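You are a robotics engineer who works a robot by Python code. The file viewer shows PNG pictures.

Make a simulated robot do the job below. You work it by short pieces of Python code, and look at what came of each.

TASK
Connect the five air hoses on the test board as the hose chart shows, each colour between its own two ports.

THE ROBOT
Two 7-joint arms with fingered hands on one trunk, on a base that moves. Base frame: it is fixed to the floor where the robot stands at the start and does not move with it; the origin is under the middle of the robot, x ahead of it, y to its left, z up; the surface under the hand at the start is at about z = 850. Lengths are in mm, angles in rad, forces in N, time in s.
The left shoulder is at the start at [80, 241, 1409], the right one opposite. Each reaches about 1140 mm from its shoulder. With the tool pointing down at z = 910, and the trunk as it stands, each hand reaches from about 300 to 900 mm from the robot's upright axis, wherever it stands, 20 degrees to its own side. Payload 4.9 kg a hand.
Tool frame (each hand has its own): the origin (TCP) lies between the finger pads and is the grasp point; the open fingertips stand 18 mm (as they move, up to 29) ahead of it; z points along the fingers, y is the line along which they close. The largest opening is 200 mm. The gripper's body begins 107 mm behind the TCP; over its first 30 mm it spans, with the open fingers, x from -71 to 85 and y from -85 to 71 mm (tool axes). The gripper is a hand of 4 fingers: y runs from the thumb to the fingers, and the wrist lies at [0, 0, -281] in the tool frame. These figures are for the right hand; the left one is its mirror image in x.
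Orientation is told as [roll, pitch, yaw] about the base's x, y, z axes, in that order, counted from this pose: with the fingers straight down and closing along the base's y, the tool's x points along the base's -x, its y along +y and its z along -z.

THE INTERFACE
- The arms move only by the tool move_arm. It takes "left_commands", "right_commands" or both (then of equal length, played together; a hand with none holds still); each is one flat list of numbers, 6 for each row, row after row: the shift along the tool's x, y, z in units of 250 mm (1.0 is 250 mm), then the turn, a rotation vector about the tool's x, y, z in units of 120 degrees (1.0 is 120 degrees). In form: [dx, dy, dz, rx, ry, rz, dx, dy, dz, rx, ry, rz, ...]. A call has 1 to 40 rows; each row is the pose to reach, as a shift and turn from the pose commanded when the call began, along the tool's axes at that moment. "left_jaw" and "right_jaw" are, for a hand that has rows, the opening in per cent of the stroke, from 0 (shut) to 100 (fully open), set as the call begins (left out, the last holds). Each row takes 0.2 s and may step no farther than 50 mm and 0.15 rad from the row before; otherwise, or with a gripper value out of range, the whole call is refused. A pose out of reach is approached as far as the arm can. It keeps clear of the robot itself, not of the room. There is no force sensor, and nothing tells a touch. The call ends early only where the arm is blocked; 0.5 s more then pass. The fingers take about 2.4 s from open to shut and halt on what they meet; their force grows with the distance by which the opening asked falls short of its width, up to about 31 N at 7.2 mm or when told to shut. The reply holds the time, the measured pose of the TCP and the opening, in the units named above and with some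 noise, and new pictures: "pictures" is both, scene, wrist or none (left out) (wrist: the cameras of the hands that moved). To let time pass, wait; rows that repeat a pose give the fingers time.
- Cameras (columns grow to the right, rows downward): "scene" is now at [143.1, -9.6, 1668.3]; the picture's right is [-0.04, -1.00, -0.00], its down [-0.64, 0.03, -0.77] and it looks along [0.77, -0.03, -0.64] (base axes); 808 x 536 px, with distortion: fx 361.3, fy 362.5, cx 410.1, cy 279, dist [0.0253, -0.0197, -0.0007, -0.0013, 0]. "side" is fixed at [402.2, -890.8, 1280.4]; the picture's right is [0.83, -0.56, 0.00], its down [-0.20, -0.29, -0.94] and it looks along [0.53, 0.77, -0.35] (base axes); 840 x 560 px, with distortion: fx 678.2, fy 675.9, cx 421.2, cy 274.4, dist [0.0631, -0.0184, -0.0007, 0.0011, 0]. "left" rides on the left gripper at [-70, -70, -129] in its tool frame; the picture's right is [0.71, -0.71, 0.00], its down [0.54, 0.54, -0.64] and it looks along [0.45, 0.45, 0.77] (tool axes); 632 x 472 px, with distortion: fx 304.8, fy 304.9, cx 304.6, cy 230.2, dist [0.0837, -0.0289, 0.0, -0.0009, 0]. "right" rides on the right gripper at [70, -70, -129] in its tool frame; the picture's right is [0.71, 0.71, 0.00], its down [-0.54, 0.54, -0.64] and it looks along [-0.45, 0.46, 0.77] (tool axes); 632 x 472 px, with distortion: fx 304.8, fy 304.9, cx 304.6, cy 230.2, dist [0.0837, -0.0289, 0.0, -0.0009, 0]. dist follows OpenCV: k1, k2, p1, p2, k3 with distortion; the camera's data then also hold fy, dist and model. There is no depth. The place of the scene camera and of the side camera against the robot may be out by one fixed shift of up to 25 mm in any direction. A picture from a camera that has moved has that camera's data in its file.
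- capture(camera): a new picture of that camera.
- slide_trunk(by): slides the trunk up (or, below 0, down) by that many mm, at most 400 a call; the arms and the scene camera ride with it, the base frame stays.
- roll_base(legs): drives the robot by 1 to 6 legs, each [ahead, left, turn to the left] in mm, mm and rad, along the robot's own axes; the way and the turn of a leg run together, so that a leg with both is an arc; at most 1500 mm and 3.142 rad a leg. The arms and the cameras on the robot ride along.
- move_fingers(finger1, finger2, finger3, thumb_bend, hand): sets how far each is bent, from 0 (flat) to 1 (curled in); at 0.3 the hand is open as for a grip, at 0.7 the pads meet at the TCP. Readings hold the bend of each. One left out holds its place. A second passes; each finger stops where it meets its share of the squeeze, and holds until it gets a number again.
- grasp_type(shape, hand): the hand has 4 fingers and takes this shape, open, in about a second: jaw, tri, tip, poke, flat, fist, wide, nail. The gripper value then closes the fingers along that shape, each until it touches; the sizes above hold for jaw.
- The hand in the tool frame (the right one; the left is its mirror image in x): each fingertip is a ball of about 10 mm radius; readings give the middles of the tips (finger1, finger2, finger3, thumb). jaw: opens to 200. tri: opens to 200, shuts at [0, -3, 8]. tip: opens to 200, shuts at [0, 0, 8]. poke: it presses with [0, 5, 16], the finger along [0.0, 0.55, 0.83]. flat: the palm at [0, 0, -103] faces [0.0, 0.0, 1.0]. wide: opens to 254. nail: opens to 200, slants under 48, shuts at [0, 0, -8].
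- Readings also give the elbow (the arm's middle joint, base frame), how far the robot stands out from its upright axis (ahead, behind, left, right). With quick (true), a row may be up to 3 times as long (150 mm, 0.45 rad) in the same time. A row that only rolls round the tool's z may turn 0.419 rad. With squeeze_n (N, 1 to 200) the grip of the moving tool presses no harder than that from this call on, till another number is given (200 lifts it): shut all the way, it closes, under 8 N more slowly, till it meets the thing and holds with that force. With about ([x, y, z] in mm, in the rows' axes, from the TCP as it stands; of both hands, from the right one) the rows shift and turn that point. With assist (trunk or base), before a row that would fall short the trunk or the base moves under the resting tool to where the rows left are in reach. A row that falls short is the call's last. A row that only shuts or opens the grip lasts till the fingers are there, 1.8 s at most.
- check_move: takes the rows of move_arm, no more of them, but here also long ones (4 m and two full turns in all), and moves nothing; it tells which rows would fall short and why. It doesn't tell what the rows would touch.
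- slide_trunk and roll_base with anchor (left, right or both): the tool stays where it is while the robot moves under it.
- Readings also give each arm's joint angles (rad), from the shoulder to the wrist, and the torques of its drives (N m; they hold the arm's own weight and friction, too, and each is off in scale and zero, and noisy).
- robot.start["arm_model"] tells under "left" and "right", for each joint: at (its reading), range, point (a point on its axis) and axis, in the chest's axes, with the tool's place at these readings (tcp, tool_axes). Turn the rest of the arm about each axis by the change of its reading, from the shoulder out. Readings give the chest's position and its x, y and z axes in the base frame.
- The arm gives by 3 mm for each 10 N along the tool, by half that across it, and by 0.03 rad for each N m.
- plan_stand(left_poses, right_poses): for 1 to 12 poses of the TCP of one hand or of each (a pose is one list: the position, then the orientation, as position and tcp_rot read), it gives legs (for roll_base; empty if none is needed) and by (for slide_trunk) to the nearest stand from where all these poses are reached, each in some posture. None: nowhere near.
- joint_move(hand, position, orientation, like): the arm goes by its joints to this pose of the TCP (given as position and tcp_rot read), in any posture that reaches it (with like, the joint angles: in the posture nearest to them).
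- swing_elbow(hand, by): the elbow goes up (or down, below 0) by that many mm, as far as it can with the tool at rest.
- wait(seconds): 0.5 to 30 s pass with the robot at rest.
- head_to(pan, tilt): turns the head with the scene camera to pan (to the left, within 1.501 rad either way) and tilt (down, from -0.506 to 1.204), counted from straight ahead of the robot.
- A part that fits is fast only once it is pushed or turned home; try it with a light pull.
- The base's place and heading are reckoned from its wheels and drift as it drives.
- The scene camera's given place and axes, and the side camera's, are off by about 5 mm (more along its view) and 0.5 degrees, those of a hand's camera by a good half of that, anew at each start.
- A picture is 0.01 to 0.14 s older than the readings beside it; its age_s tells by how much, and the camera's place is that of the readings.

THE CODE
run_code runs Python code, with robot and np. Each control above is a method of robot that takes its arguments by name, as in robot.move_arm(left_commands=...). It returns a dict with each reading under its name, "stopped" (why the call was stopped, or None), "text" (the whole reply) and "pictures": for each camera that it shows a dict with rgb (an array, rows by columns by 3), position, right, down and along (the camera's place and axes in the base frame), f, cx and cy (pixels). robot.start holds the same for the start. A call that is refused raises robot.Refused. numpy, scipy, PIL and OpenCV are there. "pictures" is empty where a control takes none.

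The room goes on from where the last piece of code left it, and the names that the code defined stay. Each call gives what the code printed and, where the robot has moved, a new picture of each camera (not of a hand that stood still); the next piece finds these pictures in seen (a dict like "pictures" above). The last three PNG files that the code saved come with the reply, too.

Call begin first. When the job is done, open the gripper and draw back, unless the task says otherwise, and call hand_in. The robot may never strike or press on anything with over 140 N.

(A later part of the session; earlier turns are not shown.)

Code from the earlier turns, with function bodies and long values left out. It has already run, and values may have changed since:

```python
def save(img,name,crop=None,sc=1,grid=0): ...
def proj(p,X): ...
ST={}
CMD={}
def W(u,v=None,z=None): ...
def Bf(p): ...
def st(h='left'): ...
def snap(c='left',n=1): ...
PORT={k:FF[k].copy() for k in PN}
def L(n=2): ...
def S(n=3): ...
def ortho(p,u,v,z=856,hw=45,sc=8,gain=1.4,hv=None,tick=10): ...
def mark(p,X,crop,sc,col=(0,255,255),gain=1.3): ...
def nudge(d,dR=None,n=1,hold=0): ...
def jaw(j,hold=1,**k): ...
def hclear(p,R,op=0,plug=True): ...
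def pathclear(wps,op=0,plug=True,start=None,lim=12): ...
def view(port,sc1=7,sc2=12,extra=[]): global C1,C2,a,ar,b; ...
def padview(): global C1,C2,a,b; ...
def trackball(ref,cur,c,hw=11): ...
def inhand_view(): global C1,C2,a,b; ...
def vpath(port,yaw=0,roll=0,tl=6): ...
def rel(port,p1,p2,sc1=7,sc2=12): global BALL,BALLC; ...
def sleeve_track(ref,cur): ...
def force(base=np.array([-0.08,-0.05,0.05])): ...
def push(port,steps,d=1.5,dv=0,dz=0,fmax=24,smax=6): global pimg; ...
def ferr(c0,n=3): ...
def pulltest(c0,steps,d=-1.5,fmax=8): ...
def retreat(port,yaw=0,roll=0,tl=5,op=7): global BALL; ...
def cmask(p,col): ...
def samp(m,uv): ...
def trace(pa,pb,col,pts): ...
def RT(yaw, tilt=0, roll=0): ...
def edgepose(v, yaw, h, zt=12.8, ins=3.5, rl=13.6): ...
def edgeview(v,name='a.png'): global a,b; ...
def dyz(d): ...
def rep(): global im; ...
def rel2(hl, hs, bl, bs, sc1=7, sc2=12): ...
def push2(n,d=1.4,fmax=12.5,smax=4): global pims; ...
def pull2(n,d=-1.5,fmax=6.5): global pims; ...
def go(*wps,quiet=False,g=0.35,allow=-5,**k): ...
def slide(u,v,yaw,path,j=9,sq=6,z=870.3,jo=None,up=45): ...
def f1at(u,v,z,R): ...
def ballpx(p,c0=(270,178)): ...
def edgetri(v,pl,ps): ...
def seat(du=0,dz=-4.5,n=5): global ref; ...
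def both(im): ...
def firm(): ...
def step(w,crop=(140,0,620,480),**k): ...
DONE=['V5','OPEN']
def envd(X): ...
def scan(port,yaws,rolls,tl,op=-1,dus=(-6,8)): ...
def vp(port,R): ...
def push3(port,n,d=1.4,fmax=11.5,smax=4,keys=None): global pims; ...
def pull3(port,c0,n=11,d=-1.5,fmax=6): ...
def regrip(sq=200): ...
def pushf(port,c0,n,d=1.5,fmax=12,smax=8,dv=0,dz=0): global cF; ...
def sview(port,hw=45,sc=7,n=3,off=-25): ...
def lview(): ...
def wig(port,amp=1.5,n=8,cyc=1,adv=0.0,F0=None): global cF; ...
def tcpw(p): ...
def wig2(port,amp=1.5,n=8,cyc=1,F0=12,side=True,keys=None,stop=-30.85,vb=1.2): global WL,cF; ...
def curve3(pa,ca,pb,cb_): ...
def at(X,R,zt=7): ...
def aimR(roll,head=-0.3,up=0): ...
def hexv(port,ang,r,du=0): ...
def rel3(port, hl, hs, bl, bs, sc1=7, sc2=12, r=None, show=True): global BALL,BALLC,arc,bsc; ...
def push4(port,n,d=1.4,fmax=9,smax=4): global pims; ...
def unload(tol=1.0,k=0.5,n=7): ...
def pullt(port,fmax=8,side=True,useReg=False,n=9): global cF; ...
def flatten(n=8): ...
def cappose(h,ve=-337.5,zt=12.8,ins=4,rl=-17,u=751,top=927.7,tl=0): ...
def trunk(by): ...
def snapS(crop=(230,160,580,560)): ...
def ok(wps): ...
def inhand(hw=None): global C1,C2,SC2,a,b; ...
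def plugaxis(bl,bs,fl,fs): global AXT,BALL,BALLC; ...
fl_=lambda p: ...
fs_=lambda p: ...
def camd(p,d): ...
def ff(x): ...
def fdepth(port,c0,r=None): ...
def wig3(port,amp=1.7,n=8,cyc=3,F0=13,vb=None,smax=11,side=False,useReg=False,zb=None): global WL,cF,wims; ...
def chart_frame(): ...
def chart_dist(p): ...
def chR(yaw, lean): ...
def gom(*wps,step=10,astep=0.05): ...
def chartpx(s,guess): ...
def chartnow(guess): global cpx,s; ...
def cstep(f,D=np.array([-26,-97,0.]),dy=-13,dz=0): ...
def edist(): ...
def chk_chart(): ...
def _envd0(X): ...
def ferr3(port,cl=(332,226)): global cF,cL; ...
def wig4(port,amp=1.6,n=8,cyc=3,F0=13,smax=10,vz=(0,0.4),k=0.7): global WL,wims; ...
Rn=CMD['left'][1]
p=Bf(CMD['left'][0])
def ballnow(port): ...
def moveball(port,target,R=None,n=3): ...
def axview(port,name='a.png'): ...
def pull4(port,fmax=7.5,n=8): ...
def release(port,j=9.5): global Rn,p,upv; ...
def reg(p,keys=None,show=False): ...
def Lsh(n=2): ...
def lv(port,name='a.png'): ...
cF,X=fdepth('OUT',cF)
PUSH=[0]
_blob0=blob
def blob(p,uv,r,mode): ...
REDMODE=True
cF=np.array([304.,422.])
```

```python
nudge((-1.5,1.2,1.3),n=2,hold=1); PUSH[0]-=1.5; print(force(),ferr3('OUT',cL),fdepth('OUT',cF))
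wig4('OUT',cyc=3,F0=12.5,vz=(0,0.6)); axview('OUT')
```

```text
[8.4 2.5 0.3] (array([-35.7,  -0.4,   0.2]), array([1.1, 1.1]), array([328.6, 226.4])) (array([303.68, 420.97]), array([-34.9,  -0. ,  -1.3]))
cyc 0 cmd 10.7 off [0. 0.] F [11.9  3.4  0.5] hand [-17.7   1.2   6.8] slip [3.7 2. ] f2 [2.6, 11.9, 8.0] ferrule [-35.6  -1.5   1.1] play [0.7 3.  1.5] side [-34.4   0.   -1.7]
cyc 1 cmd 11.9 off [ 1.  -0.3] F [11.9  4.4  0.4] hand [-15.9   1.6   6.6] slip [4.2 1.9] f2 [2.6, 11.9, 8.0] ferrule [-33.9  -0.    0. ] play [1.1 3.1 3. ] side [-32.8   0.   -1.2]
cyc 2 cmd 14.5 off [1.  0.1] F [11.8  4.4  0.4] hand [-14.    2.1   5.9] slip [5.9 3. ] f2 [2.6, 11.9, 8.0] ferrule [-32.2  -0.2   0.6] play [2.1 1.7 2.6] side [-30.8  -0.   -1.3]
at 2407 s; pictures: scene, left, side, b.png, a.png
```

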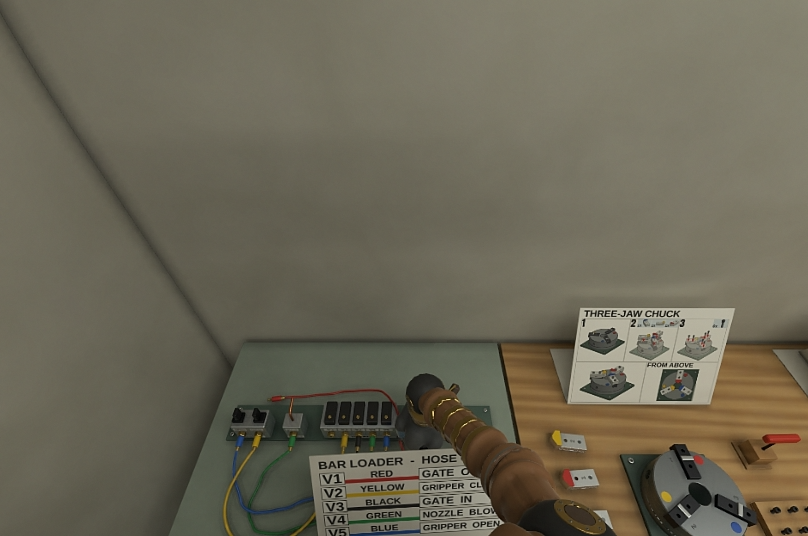

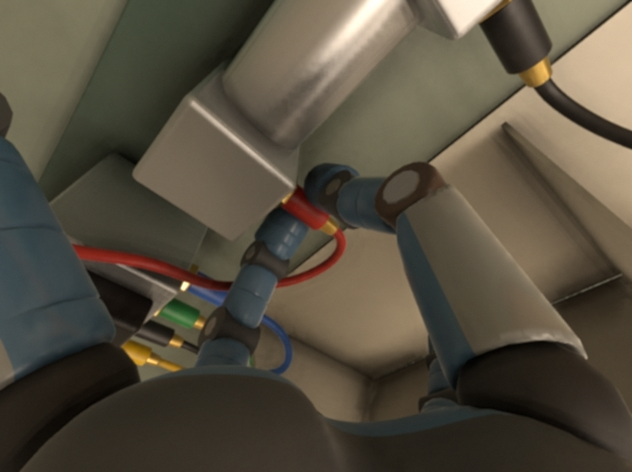

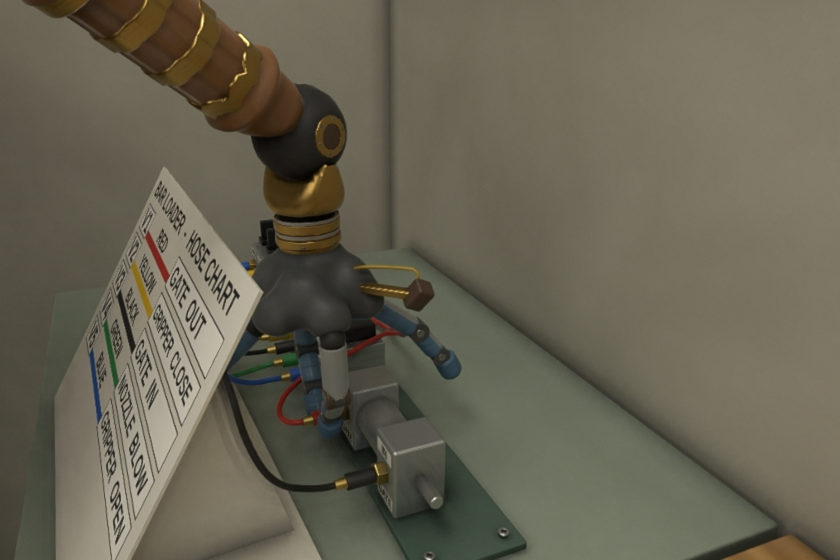

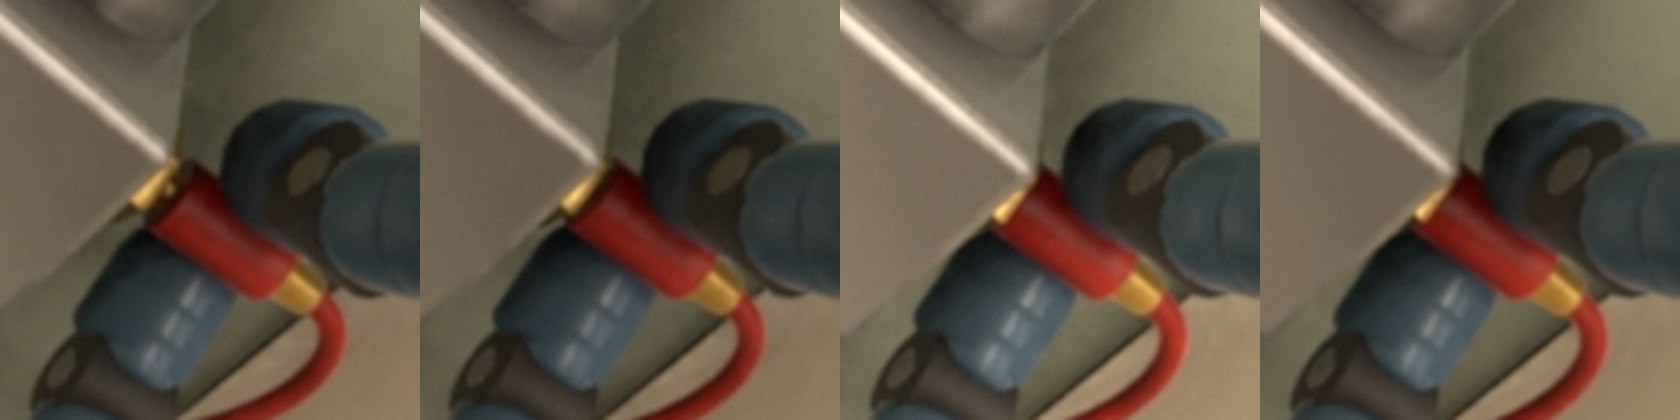

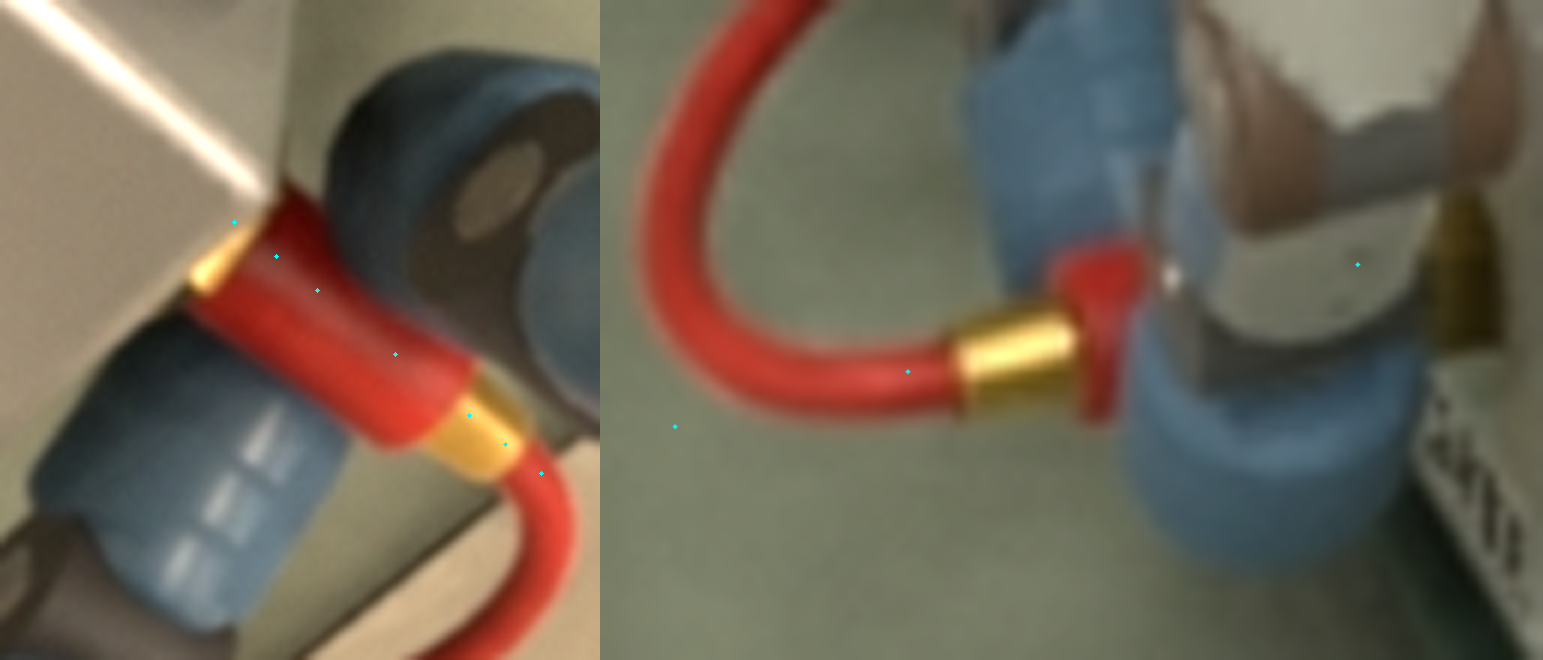

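```python
wig4('OUT',cyc=2,F0=13,vz=(0,0.6),amp=1.4); axview('OUT'); pull4('OUT')
```

```text
cyc 0 cmd 14.0 off [0. 0.] F [13.1  3.7  0.5] hand [-12.7   2.2   5.9] slip [6.8 4.2] f2 [2.6, 11.9, 8.0] ferrule [-31.1   0.5   1. ] play [0.2 2.9 1.7] side [-30.6   0.   -0. ]
cyc 1 cmd 14.1 off [-0.3 -0.3] F [12.9  3.7  0.5] hand [-12.7   1.8   6.4] slip [7.  4.4] f2 [2.6, 11.9, 8.0] ferrule [-31.1   0.9   0.6] play [0.3 1.7 1.3] side [-30.6  -0.    0. ]
unloaded [-0.2 -0.1 -0. ] [np.float64(7.924999999999998)]
unl [ 0.1 -0.2]
cmd 6.5 F [-2.6 -0.9 -0.1] ferrule moved [-0.1 -0.2]
cmd 5.1 F [-4.6 -1.  -0.2] ferrule moved [-0.  -0.2]
cmd 3.7 F [-7.1 -0.8 -0.4] ferrule moved [-0.2 -0.4]
cmd 2.3 F [-8.7 -1.5 -0.5] ferrule moved [-0.2 -1. ]
unloaded [ 0.3 -0.5  0. ] [np.float64(5.824999999999998)]
unl [ 0.  -0.7]
at 2424 s; pictures: scene, side, a.png, b.png
```

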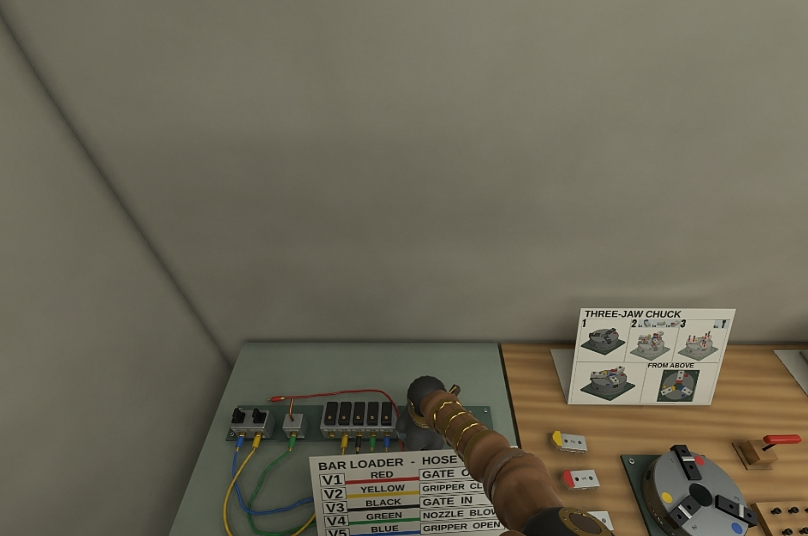

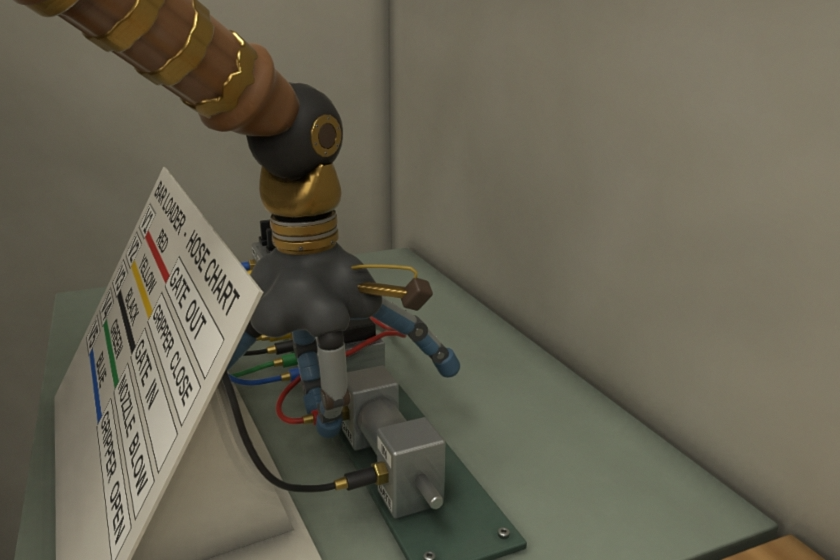

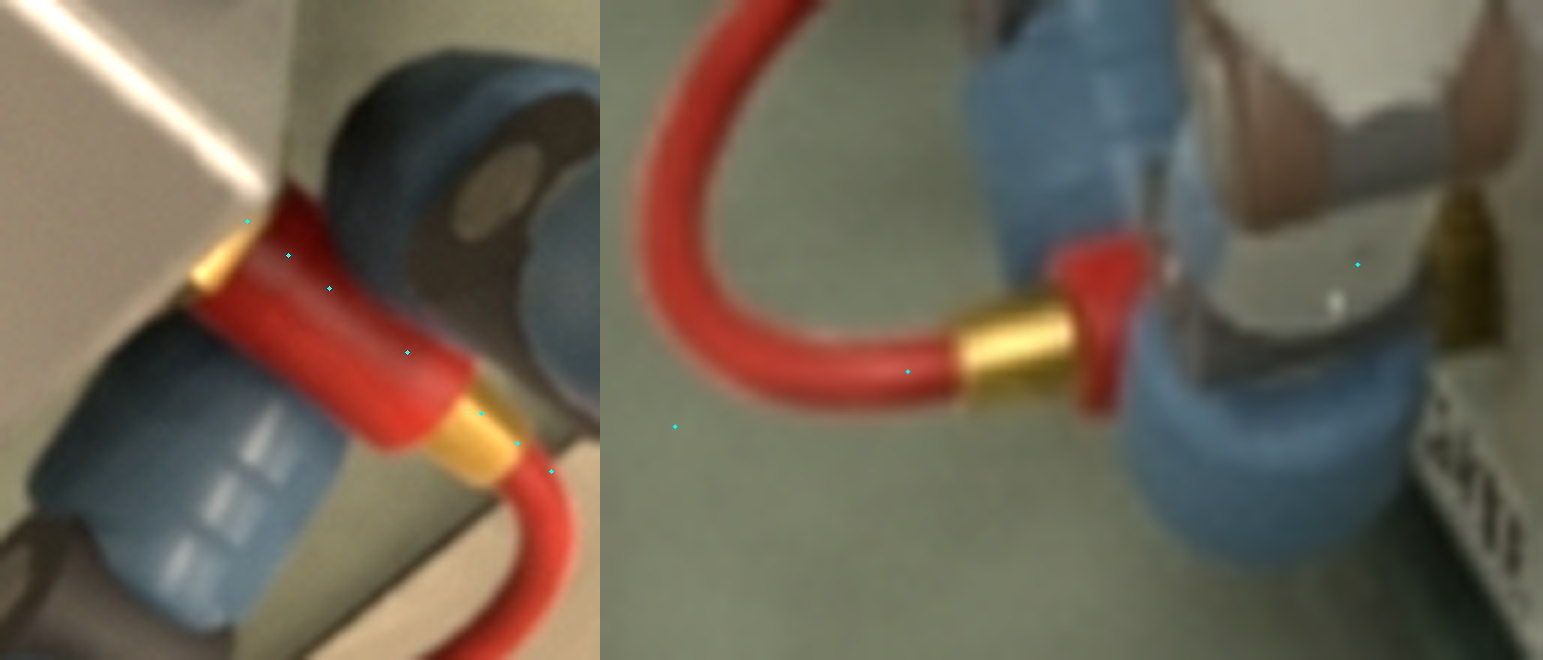

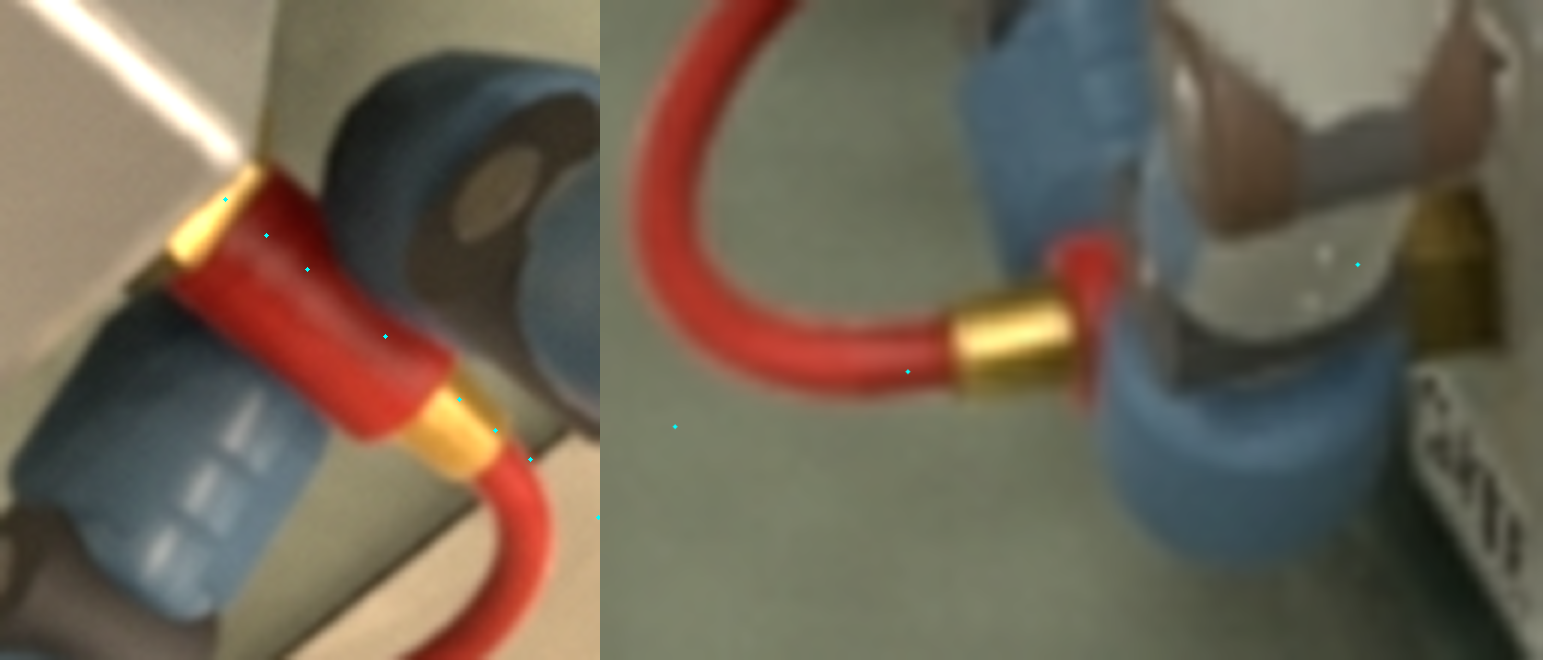

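```python
release('OUT'); DONE.append('OUT')
wr=[(p+np.array(o),Rn) for o in ([-1,1,14],[1,2,34],[14,2,56],[36,2,78],[70,2,95])]
pathclear(wr,op=9,plug=False); print(fdepth('OUT',cF),edist())
```

```text
w 20.2 [0.0, 0.66, 0.0, 0.66] [[-145.4, 0.3, -12.9], [-0.5, 18.7, 8.0], [146.2, -0.2, -12.7], [0.2, -20.6, 7.9]]
[ 0.1 -0.1  0. ] [[-0.5, 18.7, 8.0], [0.2, -20.6, 7.9]]
[-0.2  0.5 -0. ] [[-0.5, 18.7, 8.0], [0.2, -20.6, 7.9]]
[0.  0.6 0. ] [[-0.5, 18.7, 8.0], [0.2, -20.6, 7.9]]
w 25.9 [0.0, 0.65, 0.0, 0.65] [[-145.4, 0.3, -12.9], [0.1, 22.1, 7.8], [146.2, -0.2, -12.7], [0.2, -22.6, 8.0]]
[ 697.3 -203.7  930.6] {'pinch-nbOUT': 10.5}
[ 699.3 -202.7  950.6] {}
[ 712.3 -202.7  972.6] {}
[ 734.3 -202.7  994.6] {}
[ 768.3 -202.7 1011.6] {}
(array([307.15, 419.18]), array([-31.2,   0. ,  -0.2])) 231
at 2429 s; pictures: scene, left, side
```

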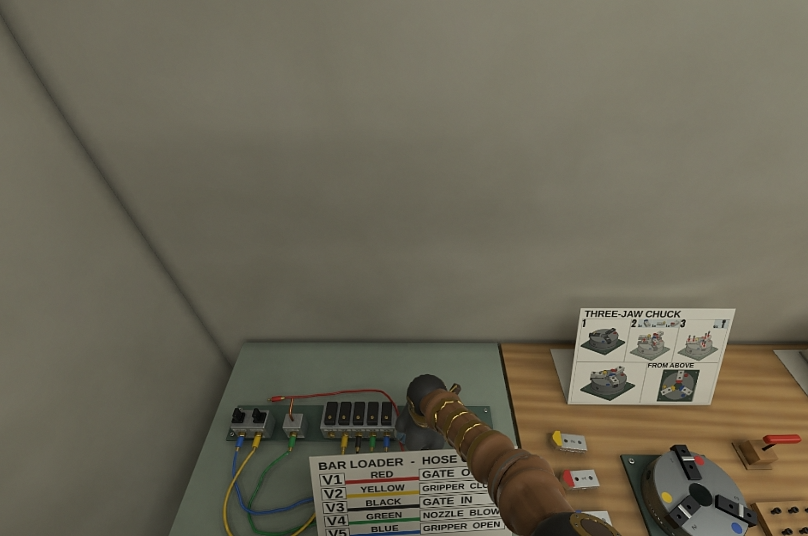

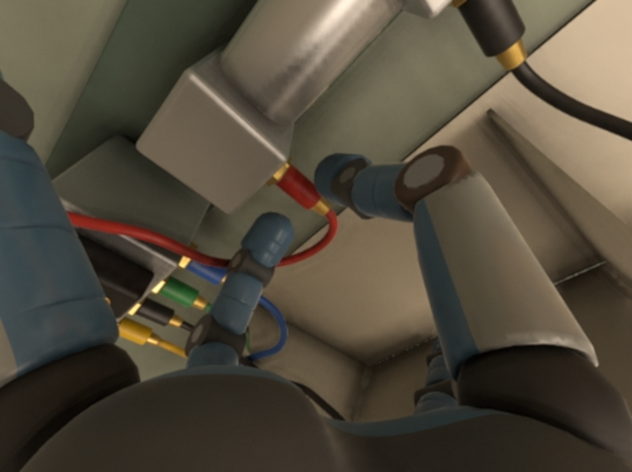

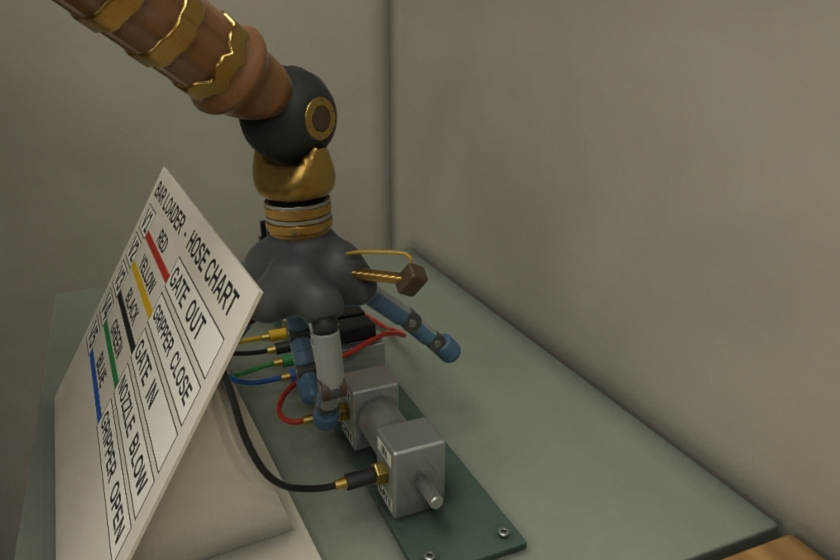

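```python
for w in wr: go(w,step=15); print(edist())
chk_chart(); print(fdepth('OUT',cF))
sc=snap('scene',2); save(np.hstack([ortho(sc,820,-10,860,hw=200,hv=330,sc=2,tick=50,gain=1.3)]),'b.png'); save(sview('OUT',hw=45,sc=10),'a.png')
```

```text
uvz [ 696.6 -203.3  930.9] rpy [ 0.3 -2.5 -0.6] q [-1.44  1.21  2.25  1.66 -1.03 -0.94  1.03] elb [ 376. -334. 1461.] {'fore': 66, 'upper': 353, 'wrist': 31, 'palm': 23, 'cam': 127} t 2430.2
218
uvz [ 699.3 -202.7  950. ] rpy [-0.2 -2.5 -0.6] q [-1.44  1.23  2.24  1.7  -1.04 -0.97  1.  ] elb [ 377. -339. 1470.] {'fore': 83, 'upper': 362, 'wrist': 35, 'palm': 16, 'cam': 123} t 2431.5
207
uvz [ 713.4 -201.6  972.8] rpy [-0.2 -2.5 -0.6] q [-1.42  1.26  2.21  1.72 -1.07 -1.    1.  ] elb [ 384. -338. 1481.] {'fore': 110, 'upper': 368, 'wrist': 50, 'palm': 21, 'cam': 133} t 2432.4
200
uvz [ 734.3 -200.6  995.3] rpy [ 0.6 -2.3 -0.7] q [-1.4   1.28  2.16  1.72 -1.13 -1.02  1.03] elb [ 393. -343. 1494.] {'fore': 140, 'upper': 371, 'wrist': 77, 'palm': 41, 'cam': 154} t 2433.3
197
uvz [ 769.3 -203.  1011.2] rpy [ 0.2 -2.5 -0.7] q [-1.34  1.29  2.11  1.66 -1.17 -1.05  1.04] elb [ 421. -336. 1497.] {'fore': 172, 'upper': 364, 'wrist': 115, 'palm': 76, 'cam': 189} t 2434.3
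209
chart [[163.3000030517578, 165.89999389648438], [259.0, 291.0]] [ 597.   35. 1116.] [ 619. -388. 1116.]
(array([307.85, 418.69]), array([-30.5,   0. ,   0.2]))
at 2434 s; pictures: scene, left, side, b.png, a.png
```

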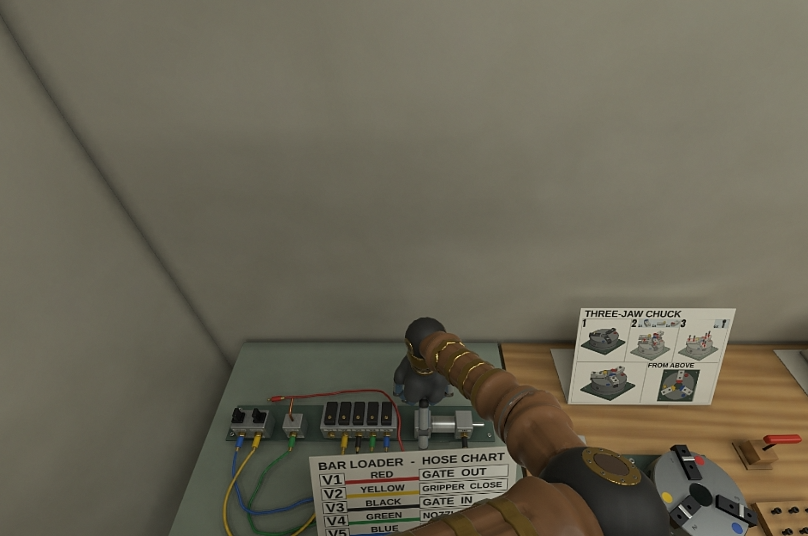

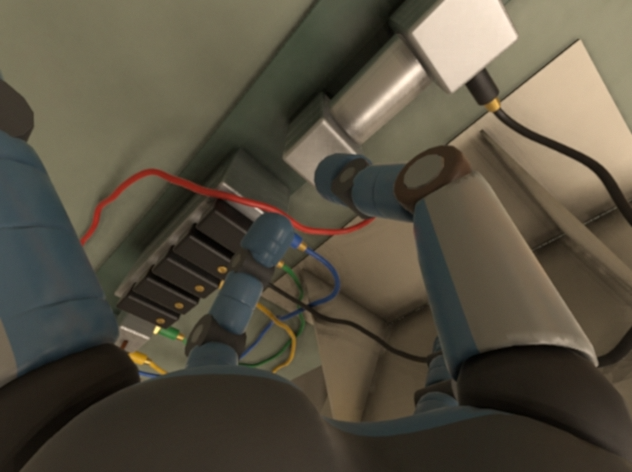

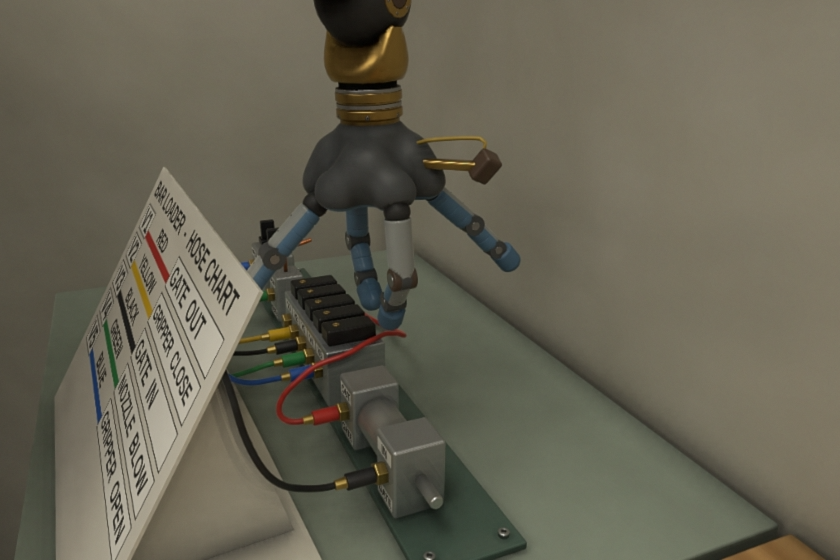

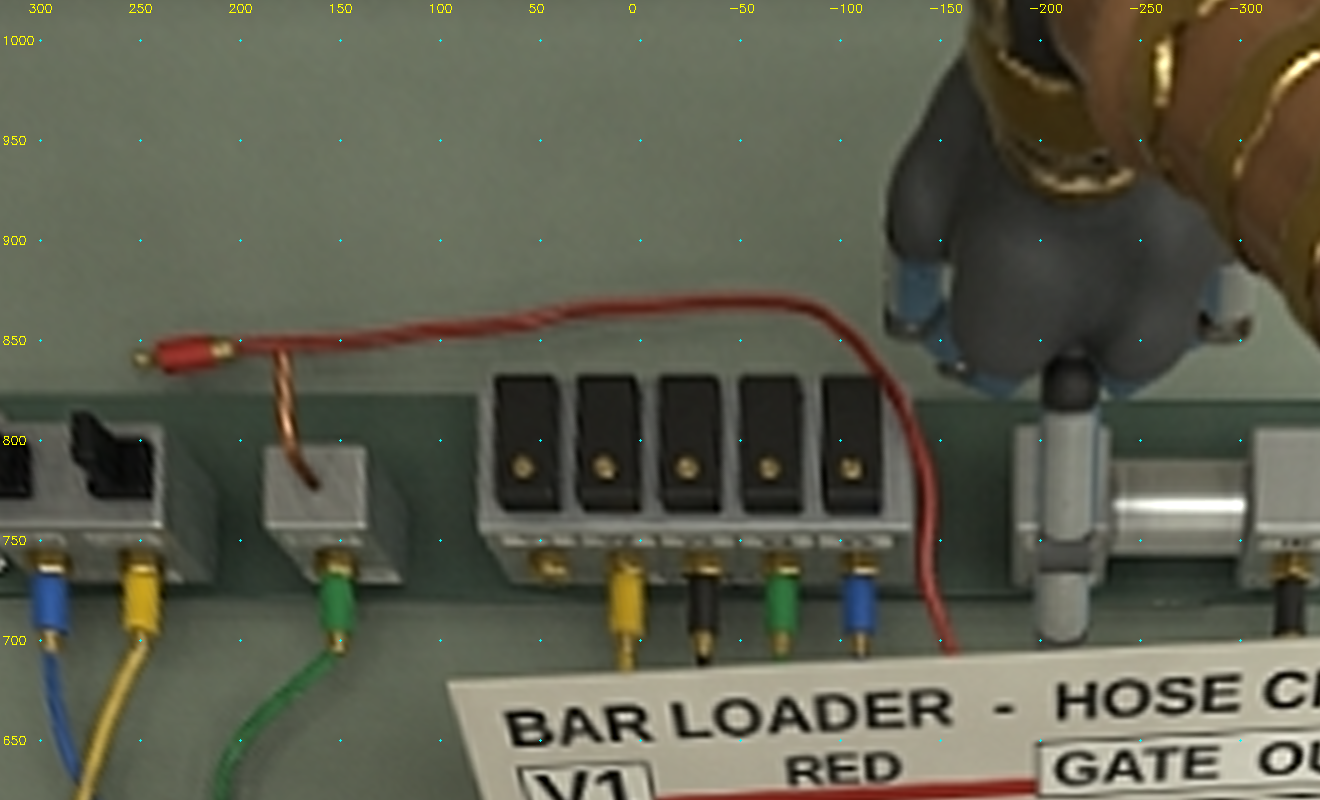

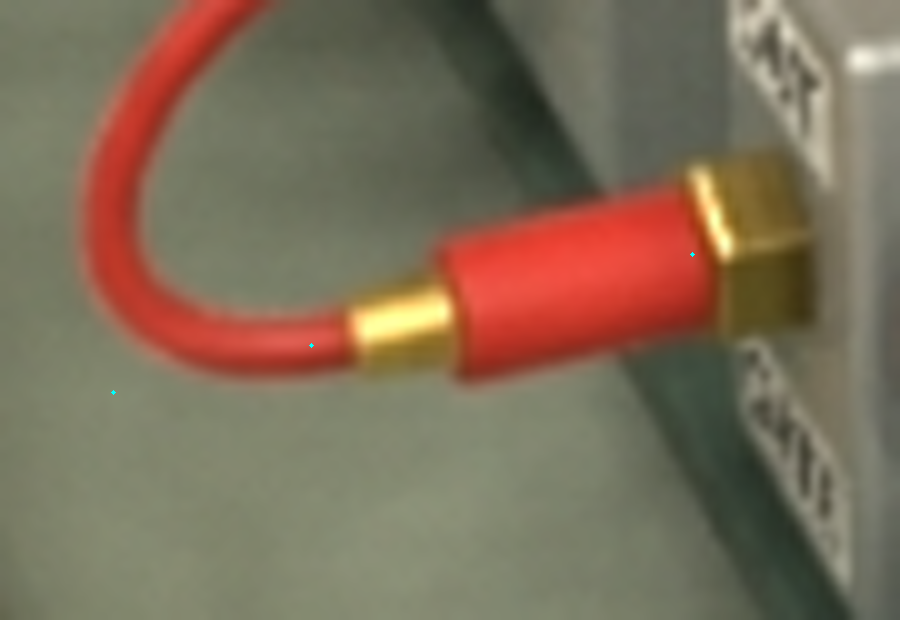

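```python
wps=[((840,-120,1030),RT(15,0,0)),((865,60,1030),RT(55,0,0)),((865,205,1000),RT(92,0,0))]
pathclear(wps,op=9,plug=False); ok(wps+[((848,215,866),RT(95,0,0))])
for u in (842,850,858):
  for rl in (0,-6,-12):
    Rr=RT(95,0,rl); print(u,rl,{k:round(float(d),1) for k,d in sorted(hclear(W(u,215,866.8),Rr,5,False).items(),key=lambda t:t[1]) if d<8})
for w in wps: go(w); print(edist())
jaw(10,3); save(ortho(L(3),842,215,857),'a.png')
```

```text
[ 840 -120 1030] {}
[ 865   60 1030] {}
[ 865  205 1000] {}
[[840, -120, 1030], [865, 60, 1030], [865, 205, 1000], [848, 215, 866]] every row is in reach
842 0 {'pinch-plate': -8.2, 'pinch-grip': -5.8, 'pinch-table': -0.2, 'pinch-jaws': 3.1}
842 -6 {'pinch-plate': -6.2, 'pinch-table': -2.1, 'pinch-grip': -0.3}
842 -12 {'pinch-plate': -4.1, 'pinch-table': -4.0, 'pinch-grip': 5.7}
850 0 {'pinch-plate': -1.9, 'pinch-table': -0.2, 'pinch-grip': 2.2}
850 -6 {'pinch-table': -2.1, 'pinch-plate': -1.6, 'pinch-grip': 7.7}
850 -12 {'pinch-table': -4.0, 'pinch-plate': -0.8}
858 0 {'pinch-table': -0.2, 'pinch-plate': 3.8}
858 -6 {'pinch-table': -2.1, 'pinch-plate': 5.2}
858 -12 {'pinch-table': -4.0, 'pinch-plate': 6.2}
uvz [ 839.3 -119.  1029.3] rpy [-0.2 -0.1 15. ] q [-1.1   1.3   2.05  1.58 -1.26 -1.11  1.21] elb [ 513. -294. 1508.] {'fore': 232, 'upper': 336, 'wrist': 198, 'palm': 159, 'cam': 288} t 2435.7
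290
uvz [ 864.2   60.1 1030.2] rpy [-0.1  0.2 55.2] q [-0.79  1.31  2.05  1.59 -1.26 -1.12  1.58] elb [ 615. -209. 1506.] {'fore': 260, 'upper': 322, 'wrist': 230, 'palm': 192, 'cam': 337} t 2437.7
408
uvz [866.6 205.5 998.7] rpy [ 0.1  0.1 91.7] q [-0.5   1.26  2.06  1.47 -1.27 -1.08  2.04] elb [ 676.  -96. 1489.] {'fore': 262, 'upper': 309, 'wrist': 275, 'palm': 242, 'cam': 386} t 2440.1
521
w 19.0 [0.0, 0.66, 0.0, 0.66] [[-145.1, -0.2, -11.7], [0.0, 19.2, 7.4], [143.7, -0.8, -10.7], [0.7, -20.3, 7.6]]
at 2442 s; pictures: scene, left, side, a.png
```

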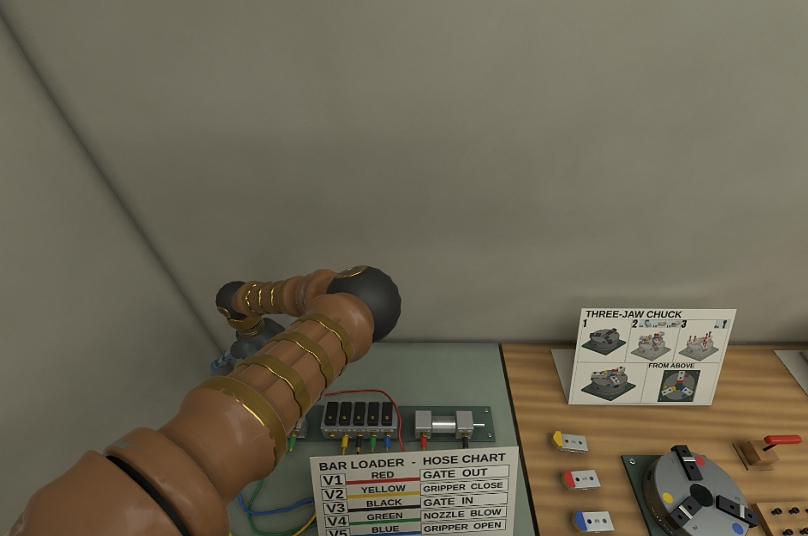

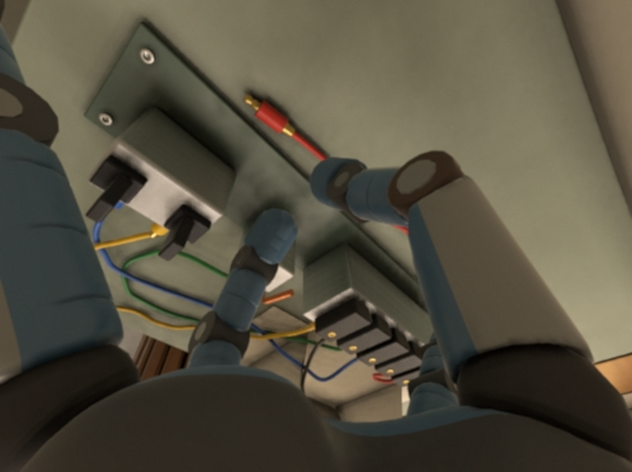

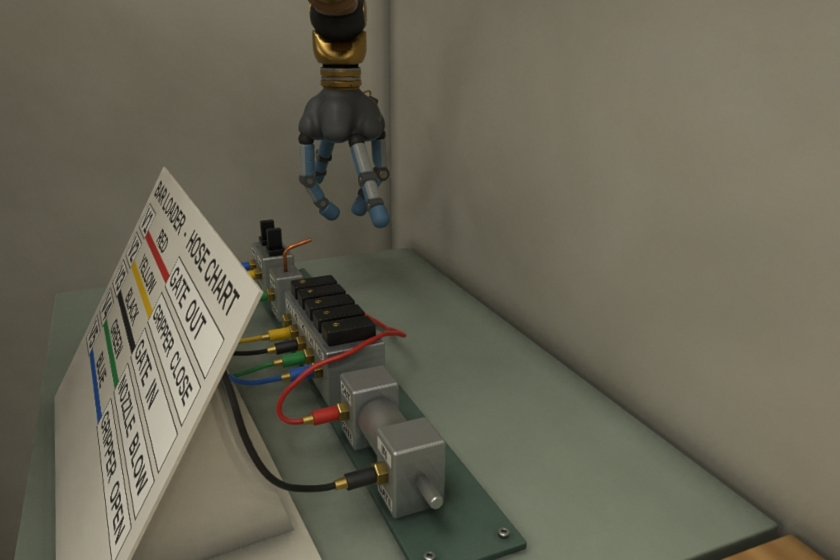

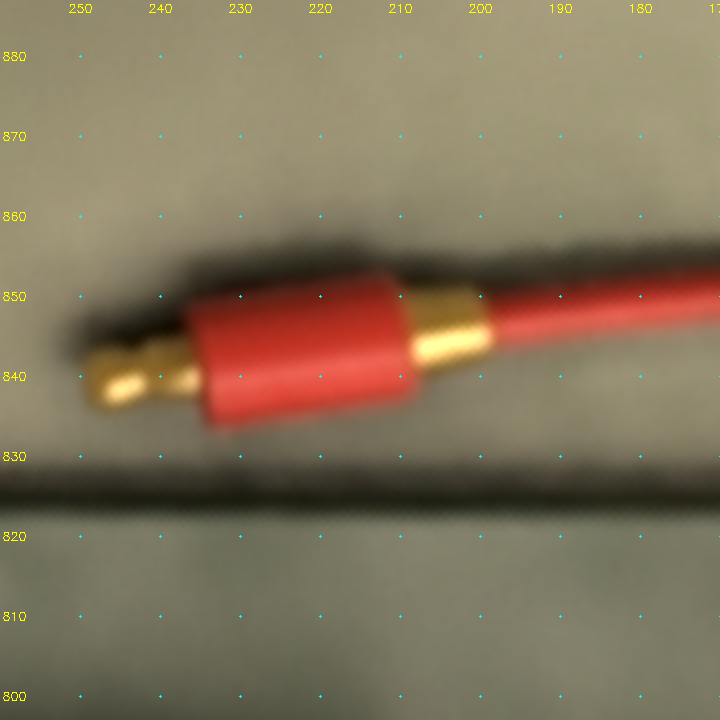

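```python
for v in (100,184,192,200):
  for u,rl in ((854,0),(854,-4),(858,0)):
    Rr=RT(92,0,rl); print(v,u,rl,{k:round(float(d),1) for k,d in sorted(hclear(W(u,v,868.5),Rr,5,False).items(),key=lambda t:t[1]) if d<10})
ok([((865,190,940),RT(92,0,0)),((855,190,868),RT(92,0,0)),((900,190,868),RT(92,0,0))])
go(((858,192,935),RT(92,0,0)))
save(ortho(L(3),842,205,857),'a.png'); print(ST['left_fingertips'])
```

```text
100 854 0 {'pinch-table': 1.5, 'pinch-plate': 1.7}
100 854 -4 {'pinch-table': 0.2, 'pinch-plate': 2.5}
100 858 0 {'pinch-table': 1.5, 'pinch-plate': 4.7}
184 854 0 {'pinch-table': 1.5, 'pinch-plate': 1.7}
184 854 -4 {'pinch-table': 0.2, 'pinch-plate': 2.5}
184 858 0 {'pinch-table': 1.5, 'pinch-plate': 4.7}
192 854 0 {'pinch-table': 1.5, 'pinch-plate': 1.7}
192 854 -4 {'pinch-table': 0.2, 'pinch-plate': 2.5}
192 858 0 {'pinch-table': 1.5, 'pinch-plate': 4.7}
200 854 0 {'pinch-table': 1.5, 'pinch-plate': 1.7, 'pinch-grip': 8.1}
200 854 -4 {'pinch-table': 0.2, 'pinch-plate': 2.5}
200 858 0 {'pinch-table': 1.5, 'pinch-plate': 4.7}
[[865, 190, 940], [855, 190, 868], [900, 190, 868]] every row is in reach
uvz [858.3 191.2 934.8] rpy [ 0.   0.1 92.1] q [-0.49  1.18  2.1   1.36 -1.23 -1.    2.09] elb [ 662.  -89. 1451.] {'fore': 213, 'upper': 269, 'wrist': 257, 'palm': 233, 'cam': 375} t 2443.1
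[[-145.1, -0.2, -11.7], [-0.1, 20.1, 8.1], [143.7, -0.8, -10.7], [0.7, -20.3, 7.6]]
at 2443 s; pictures: scene, left, side, a.png
```

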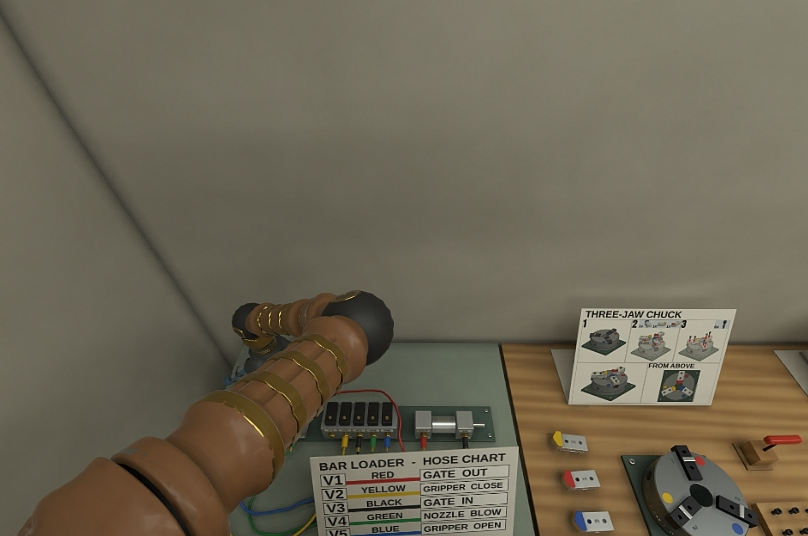

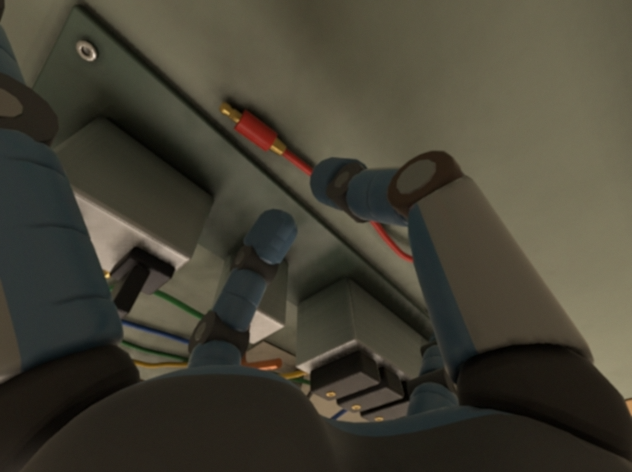

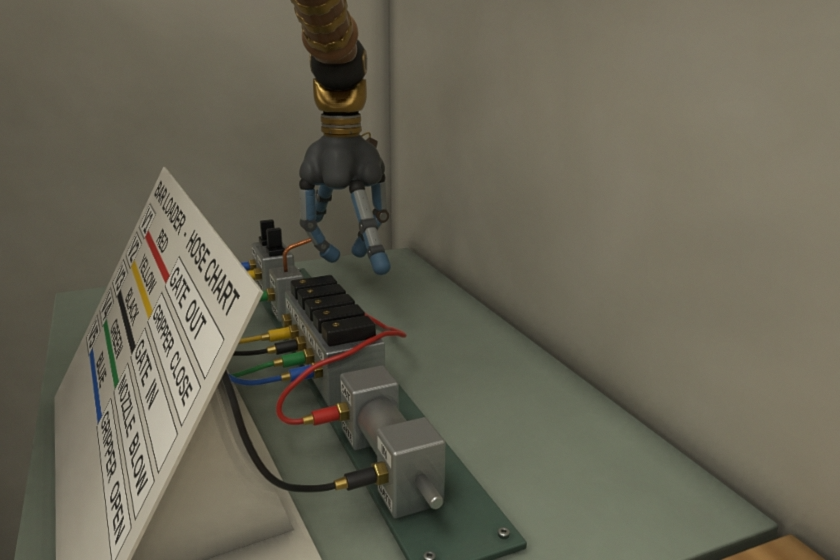

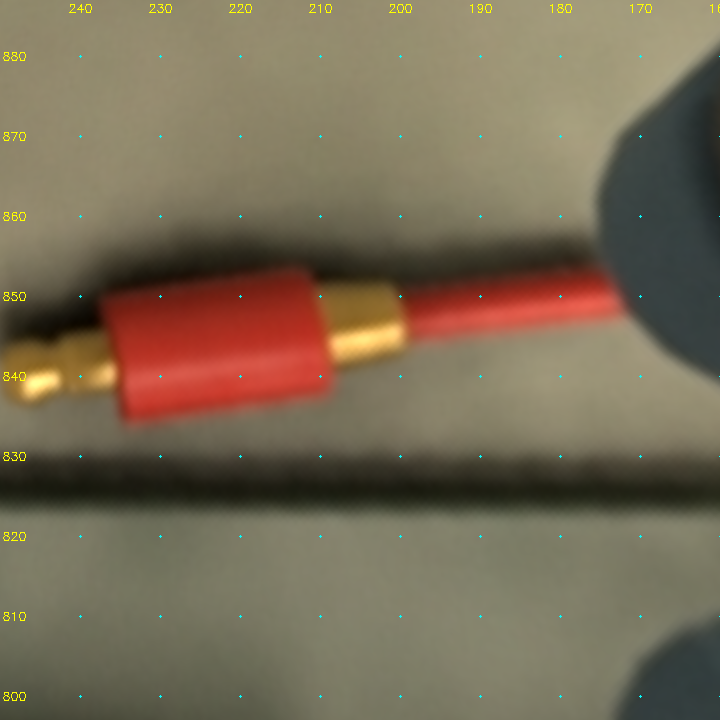

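```python
Rg=RT(92,0,0)
go(((855,190,900),Rg),((855,190,882),Rg),step=10); print(force()); i0=L(1)
go(((855,190,874),Rg),step=6); nudge((0,0,868.3-Bf(CMD['left'][0])[2]),n=2,hold=1); st(); print(force(),ST['left_fingertips']); i1=L(1)
ims=[i0,i1]
for k in range(2):
    nudge((20,0,0),n=5,hold=1); ims.append(L(1)); print(force(),ST['left_fingertips'][1])
save(np.hstack([mark(i,[],(190,90,400,300),2,gain=1.3) for i in ims]),'a.png'); st()
```

```text
uvz [855.  190.  883.1] rpy [-0.1  0.2 92.3] q [-0.45  1.09  2.12  1.23 -1.21 -0.94  2.14] elb [ 651.  -67. 1418.] {'fore': 180, 'upper': 238, 'wrist': 254, 'palm': 243, 'cam': 382} t 2445.2
[-0.4  0.6 -0. ]
uvz [855.5 190.7 874.9] rpy [ 0.1  0.  91.7] q [-0.44  1.08  2.11  1.2  -1.21 -0.94  2.15] elb [ 648.  -64. 1411.] {'fore': 175, 'upper': 232, 'wrist': 255, 'palm': 247, 'cam': 385} t 2445.9
uvz [855.1 189.6 870. ] rpy [ 0.   0.  91.7] q [-0.44  1.07  2.11  1.18 -1.21 -0.93  2.16] elb [ 648.  -58. 1412.] {'fore': 172, 'upper': 228, 'wrist': 255, 'palm': 249, 'cam': 386} t 2446.8
[-0.3  0.5 -0. ] [[-145.1, -0.2, -11.7], [0.5, 19.1, 7.8], [143.7, -0.8, -10.7], [0.2, -19.1, 8.0]]
[ 0.5 -0.3  0. ] [-0.2, 20.0, 8.0]
[1.7 1.5 0. ] [-0.2, 20.0, 8.0]
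uvz [894.2 191.  870.2] rpy [ 0.1 -0.1 91.7] q [-0.37  1.06  2.05  1.03 -1.3  -0.93  2.28] elb [ 652.  -35. 1406.] {'fore': 187, 'upper': 226, 'wrist': 287, 'palm': 279, 'cam': 417} t 2450.0
at 2450 s; pictures: scene, left, side, a.png
```

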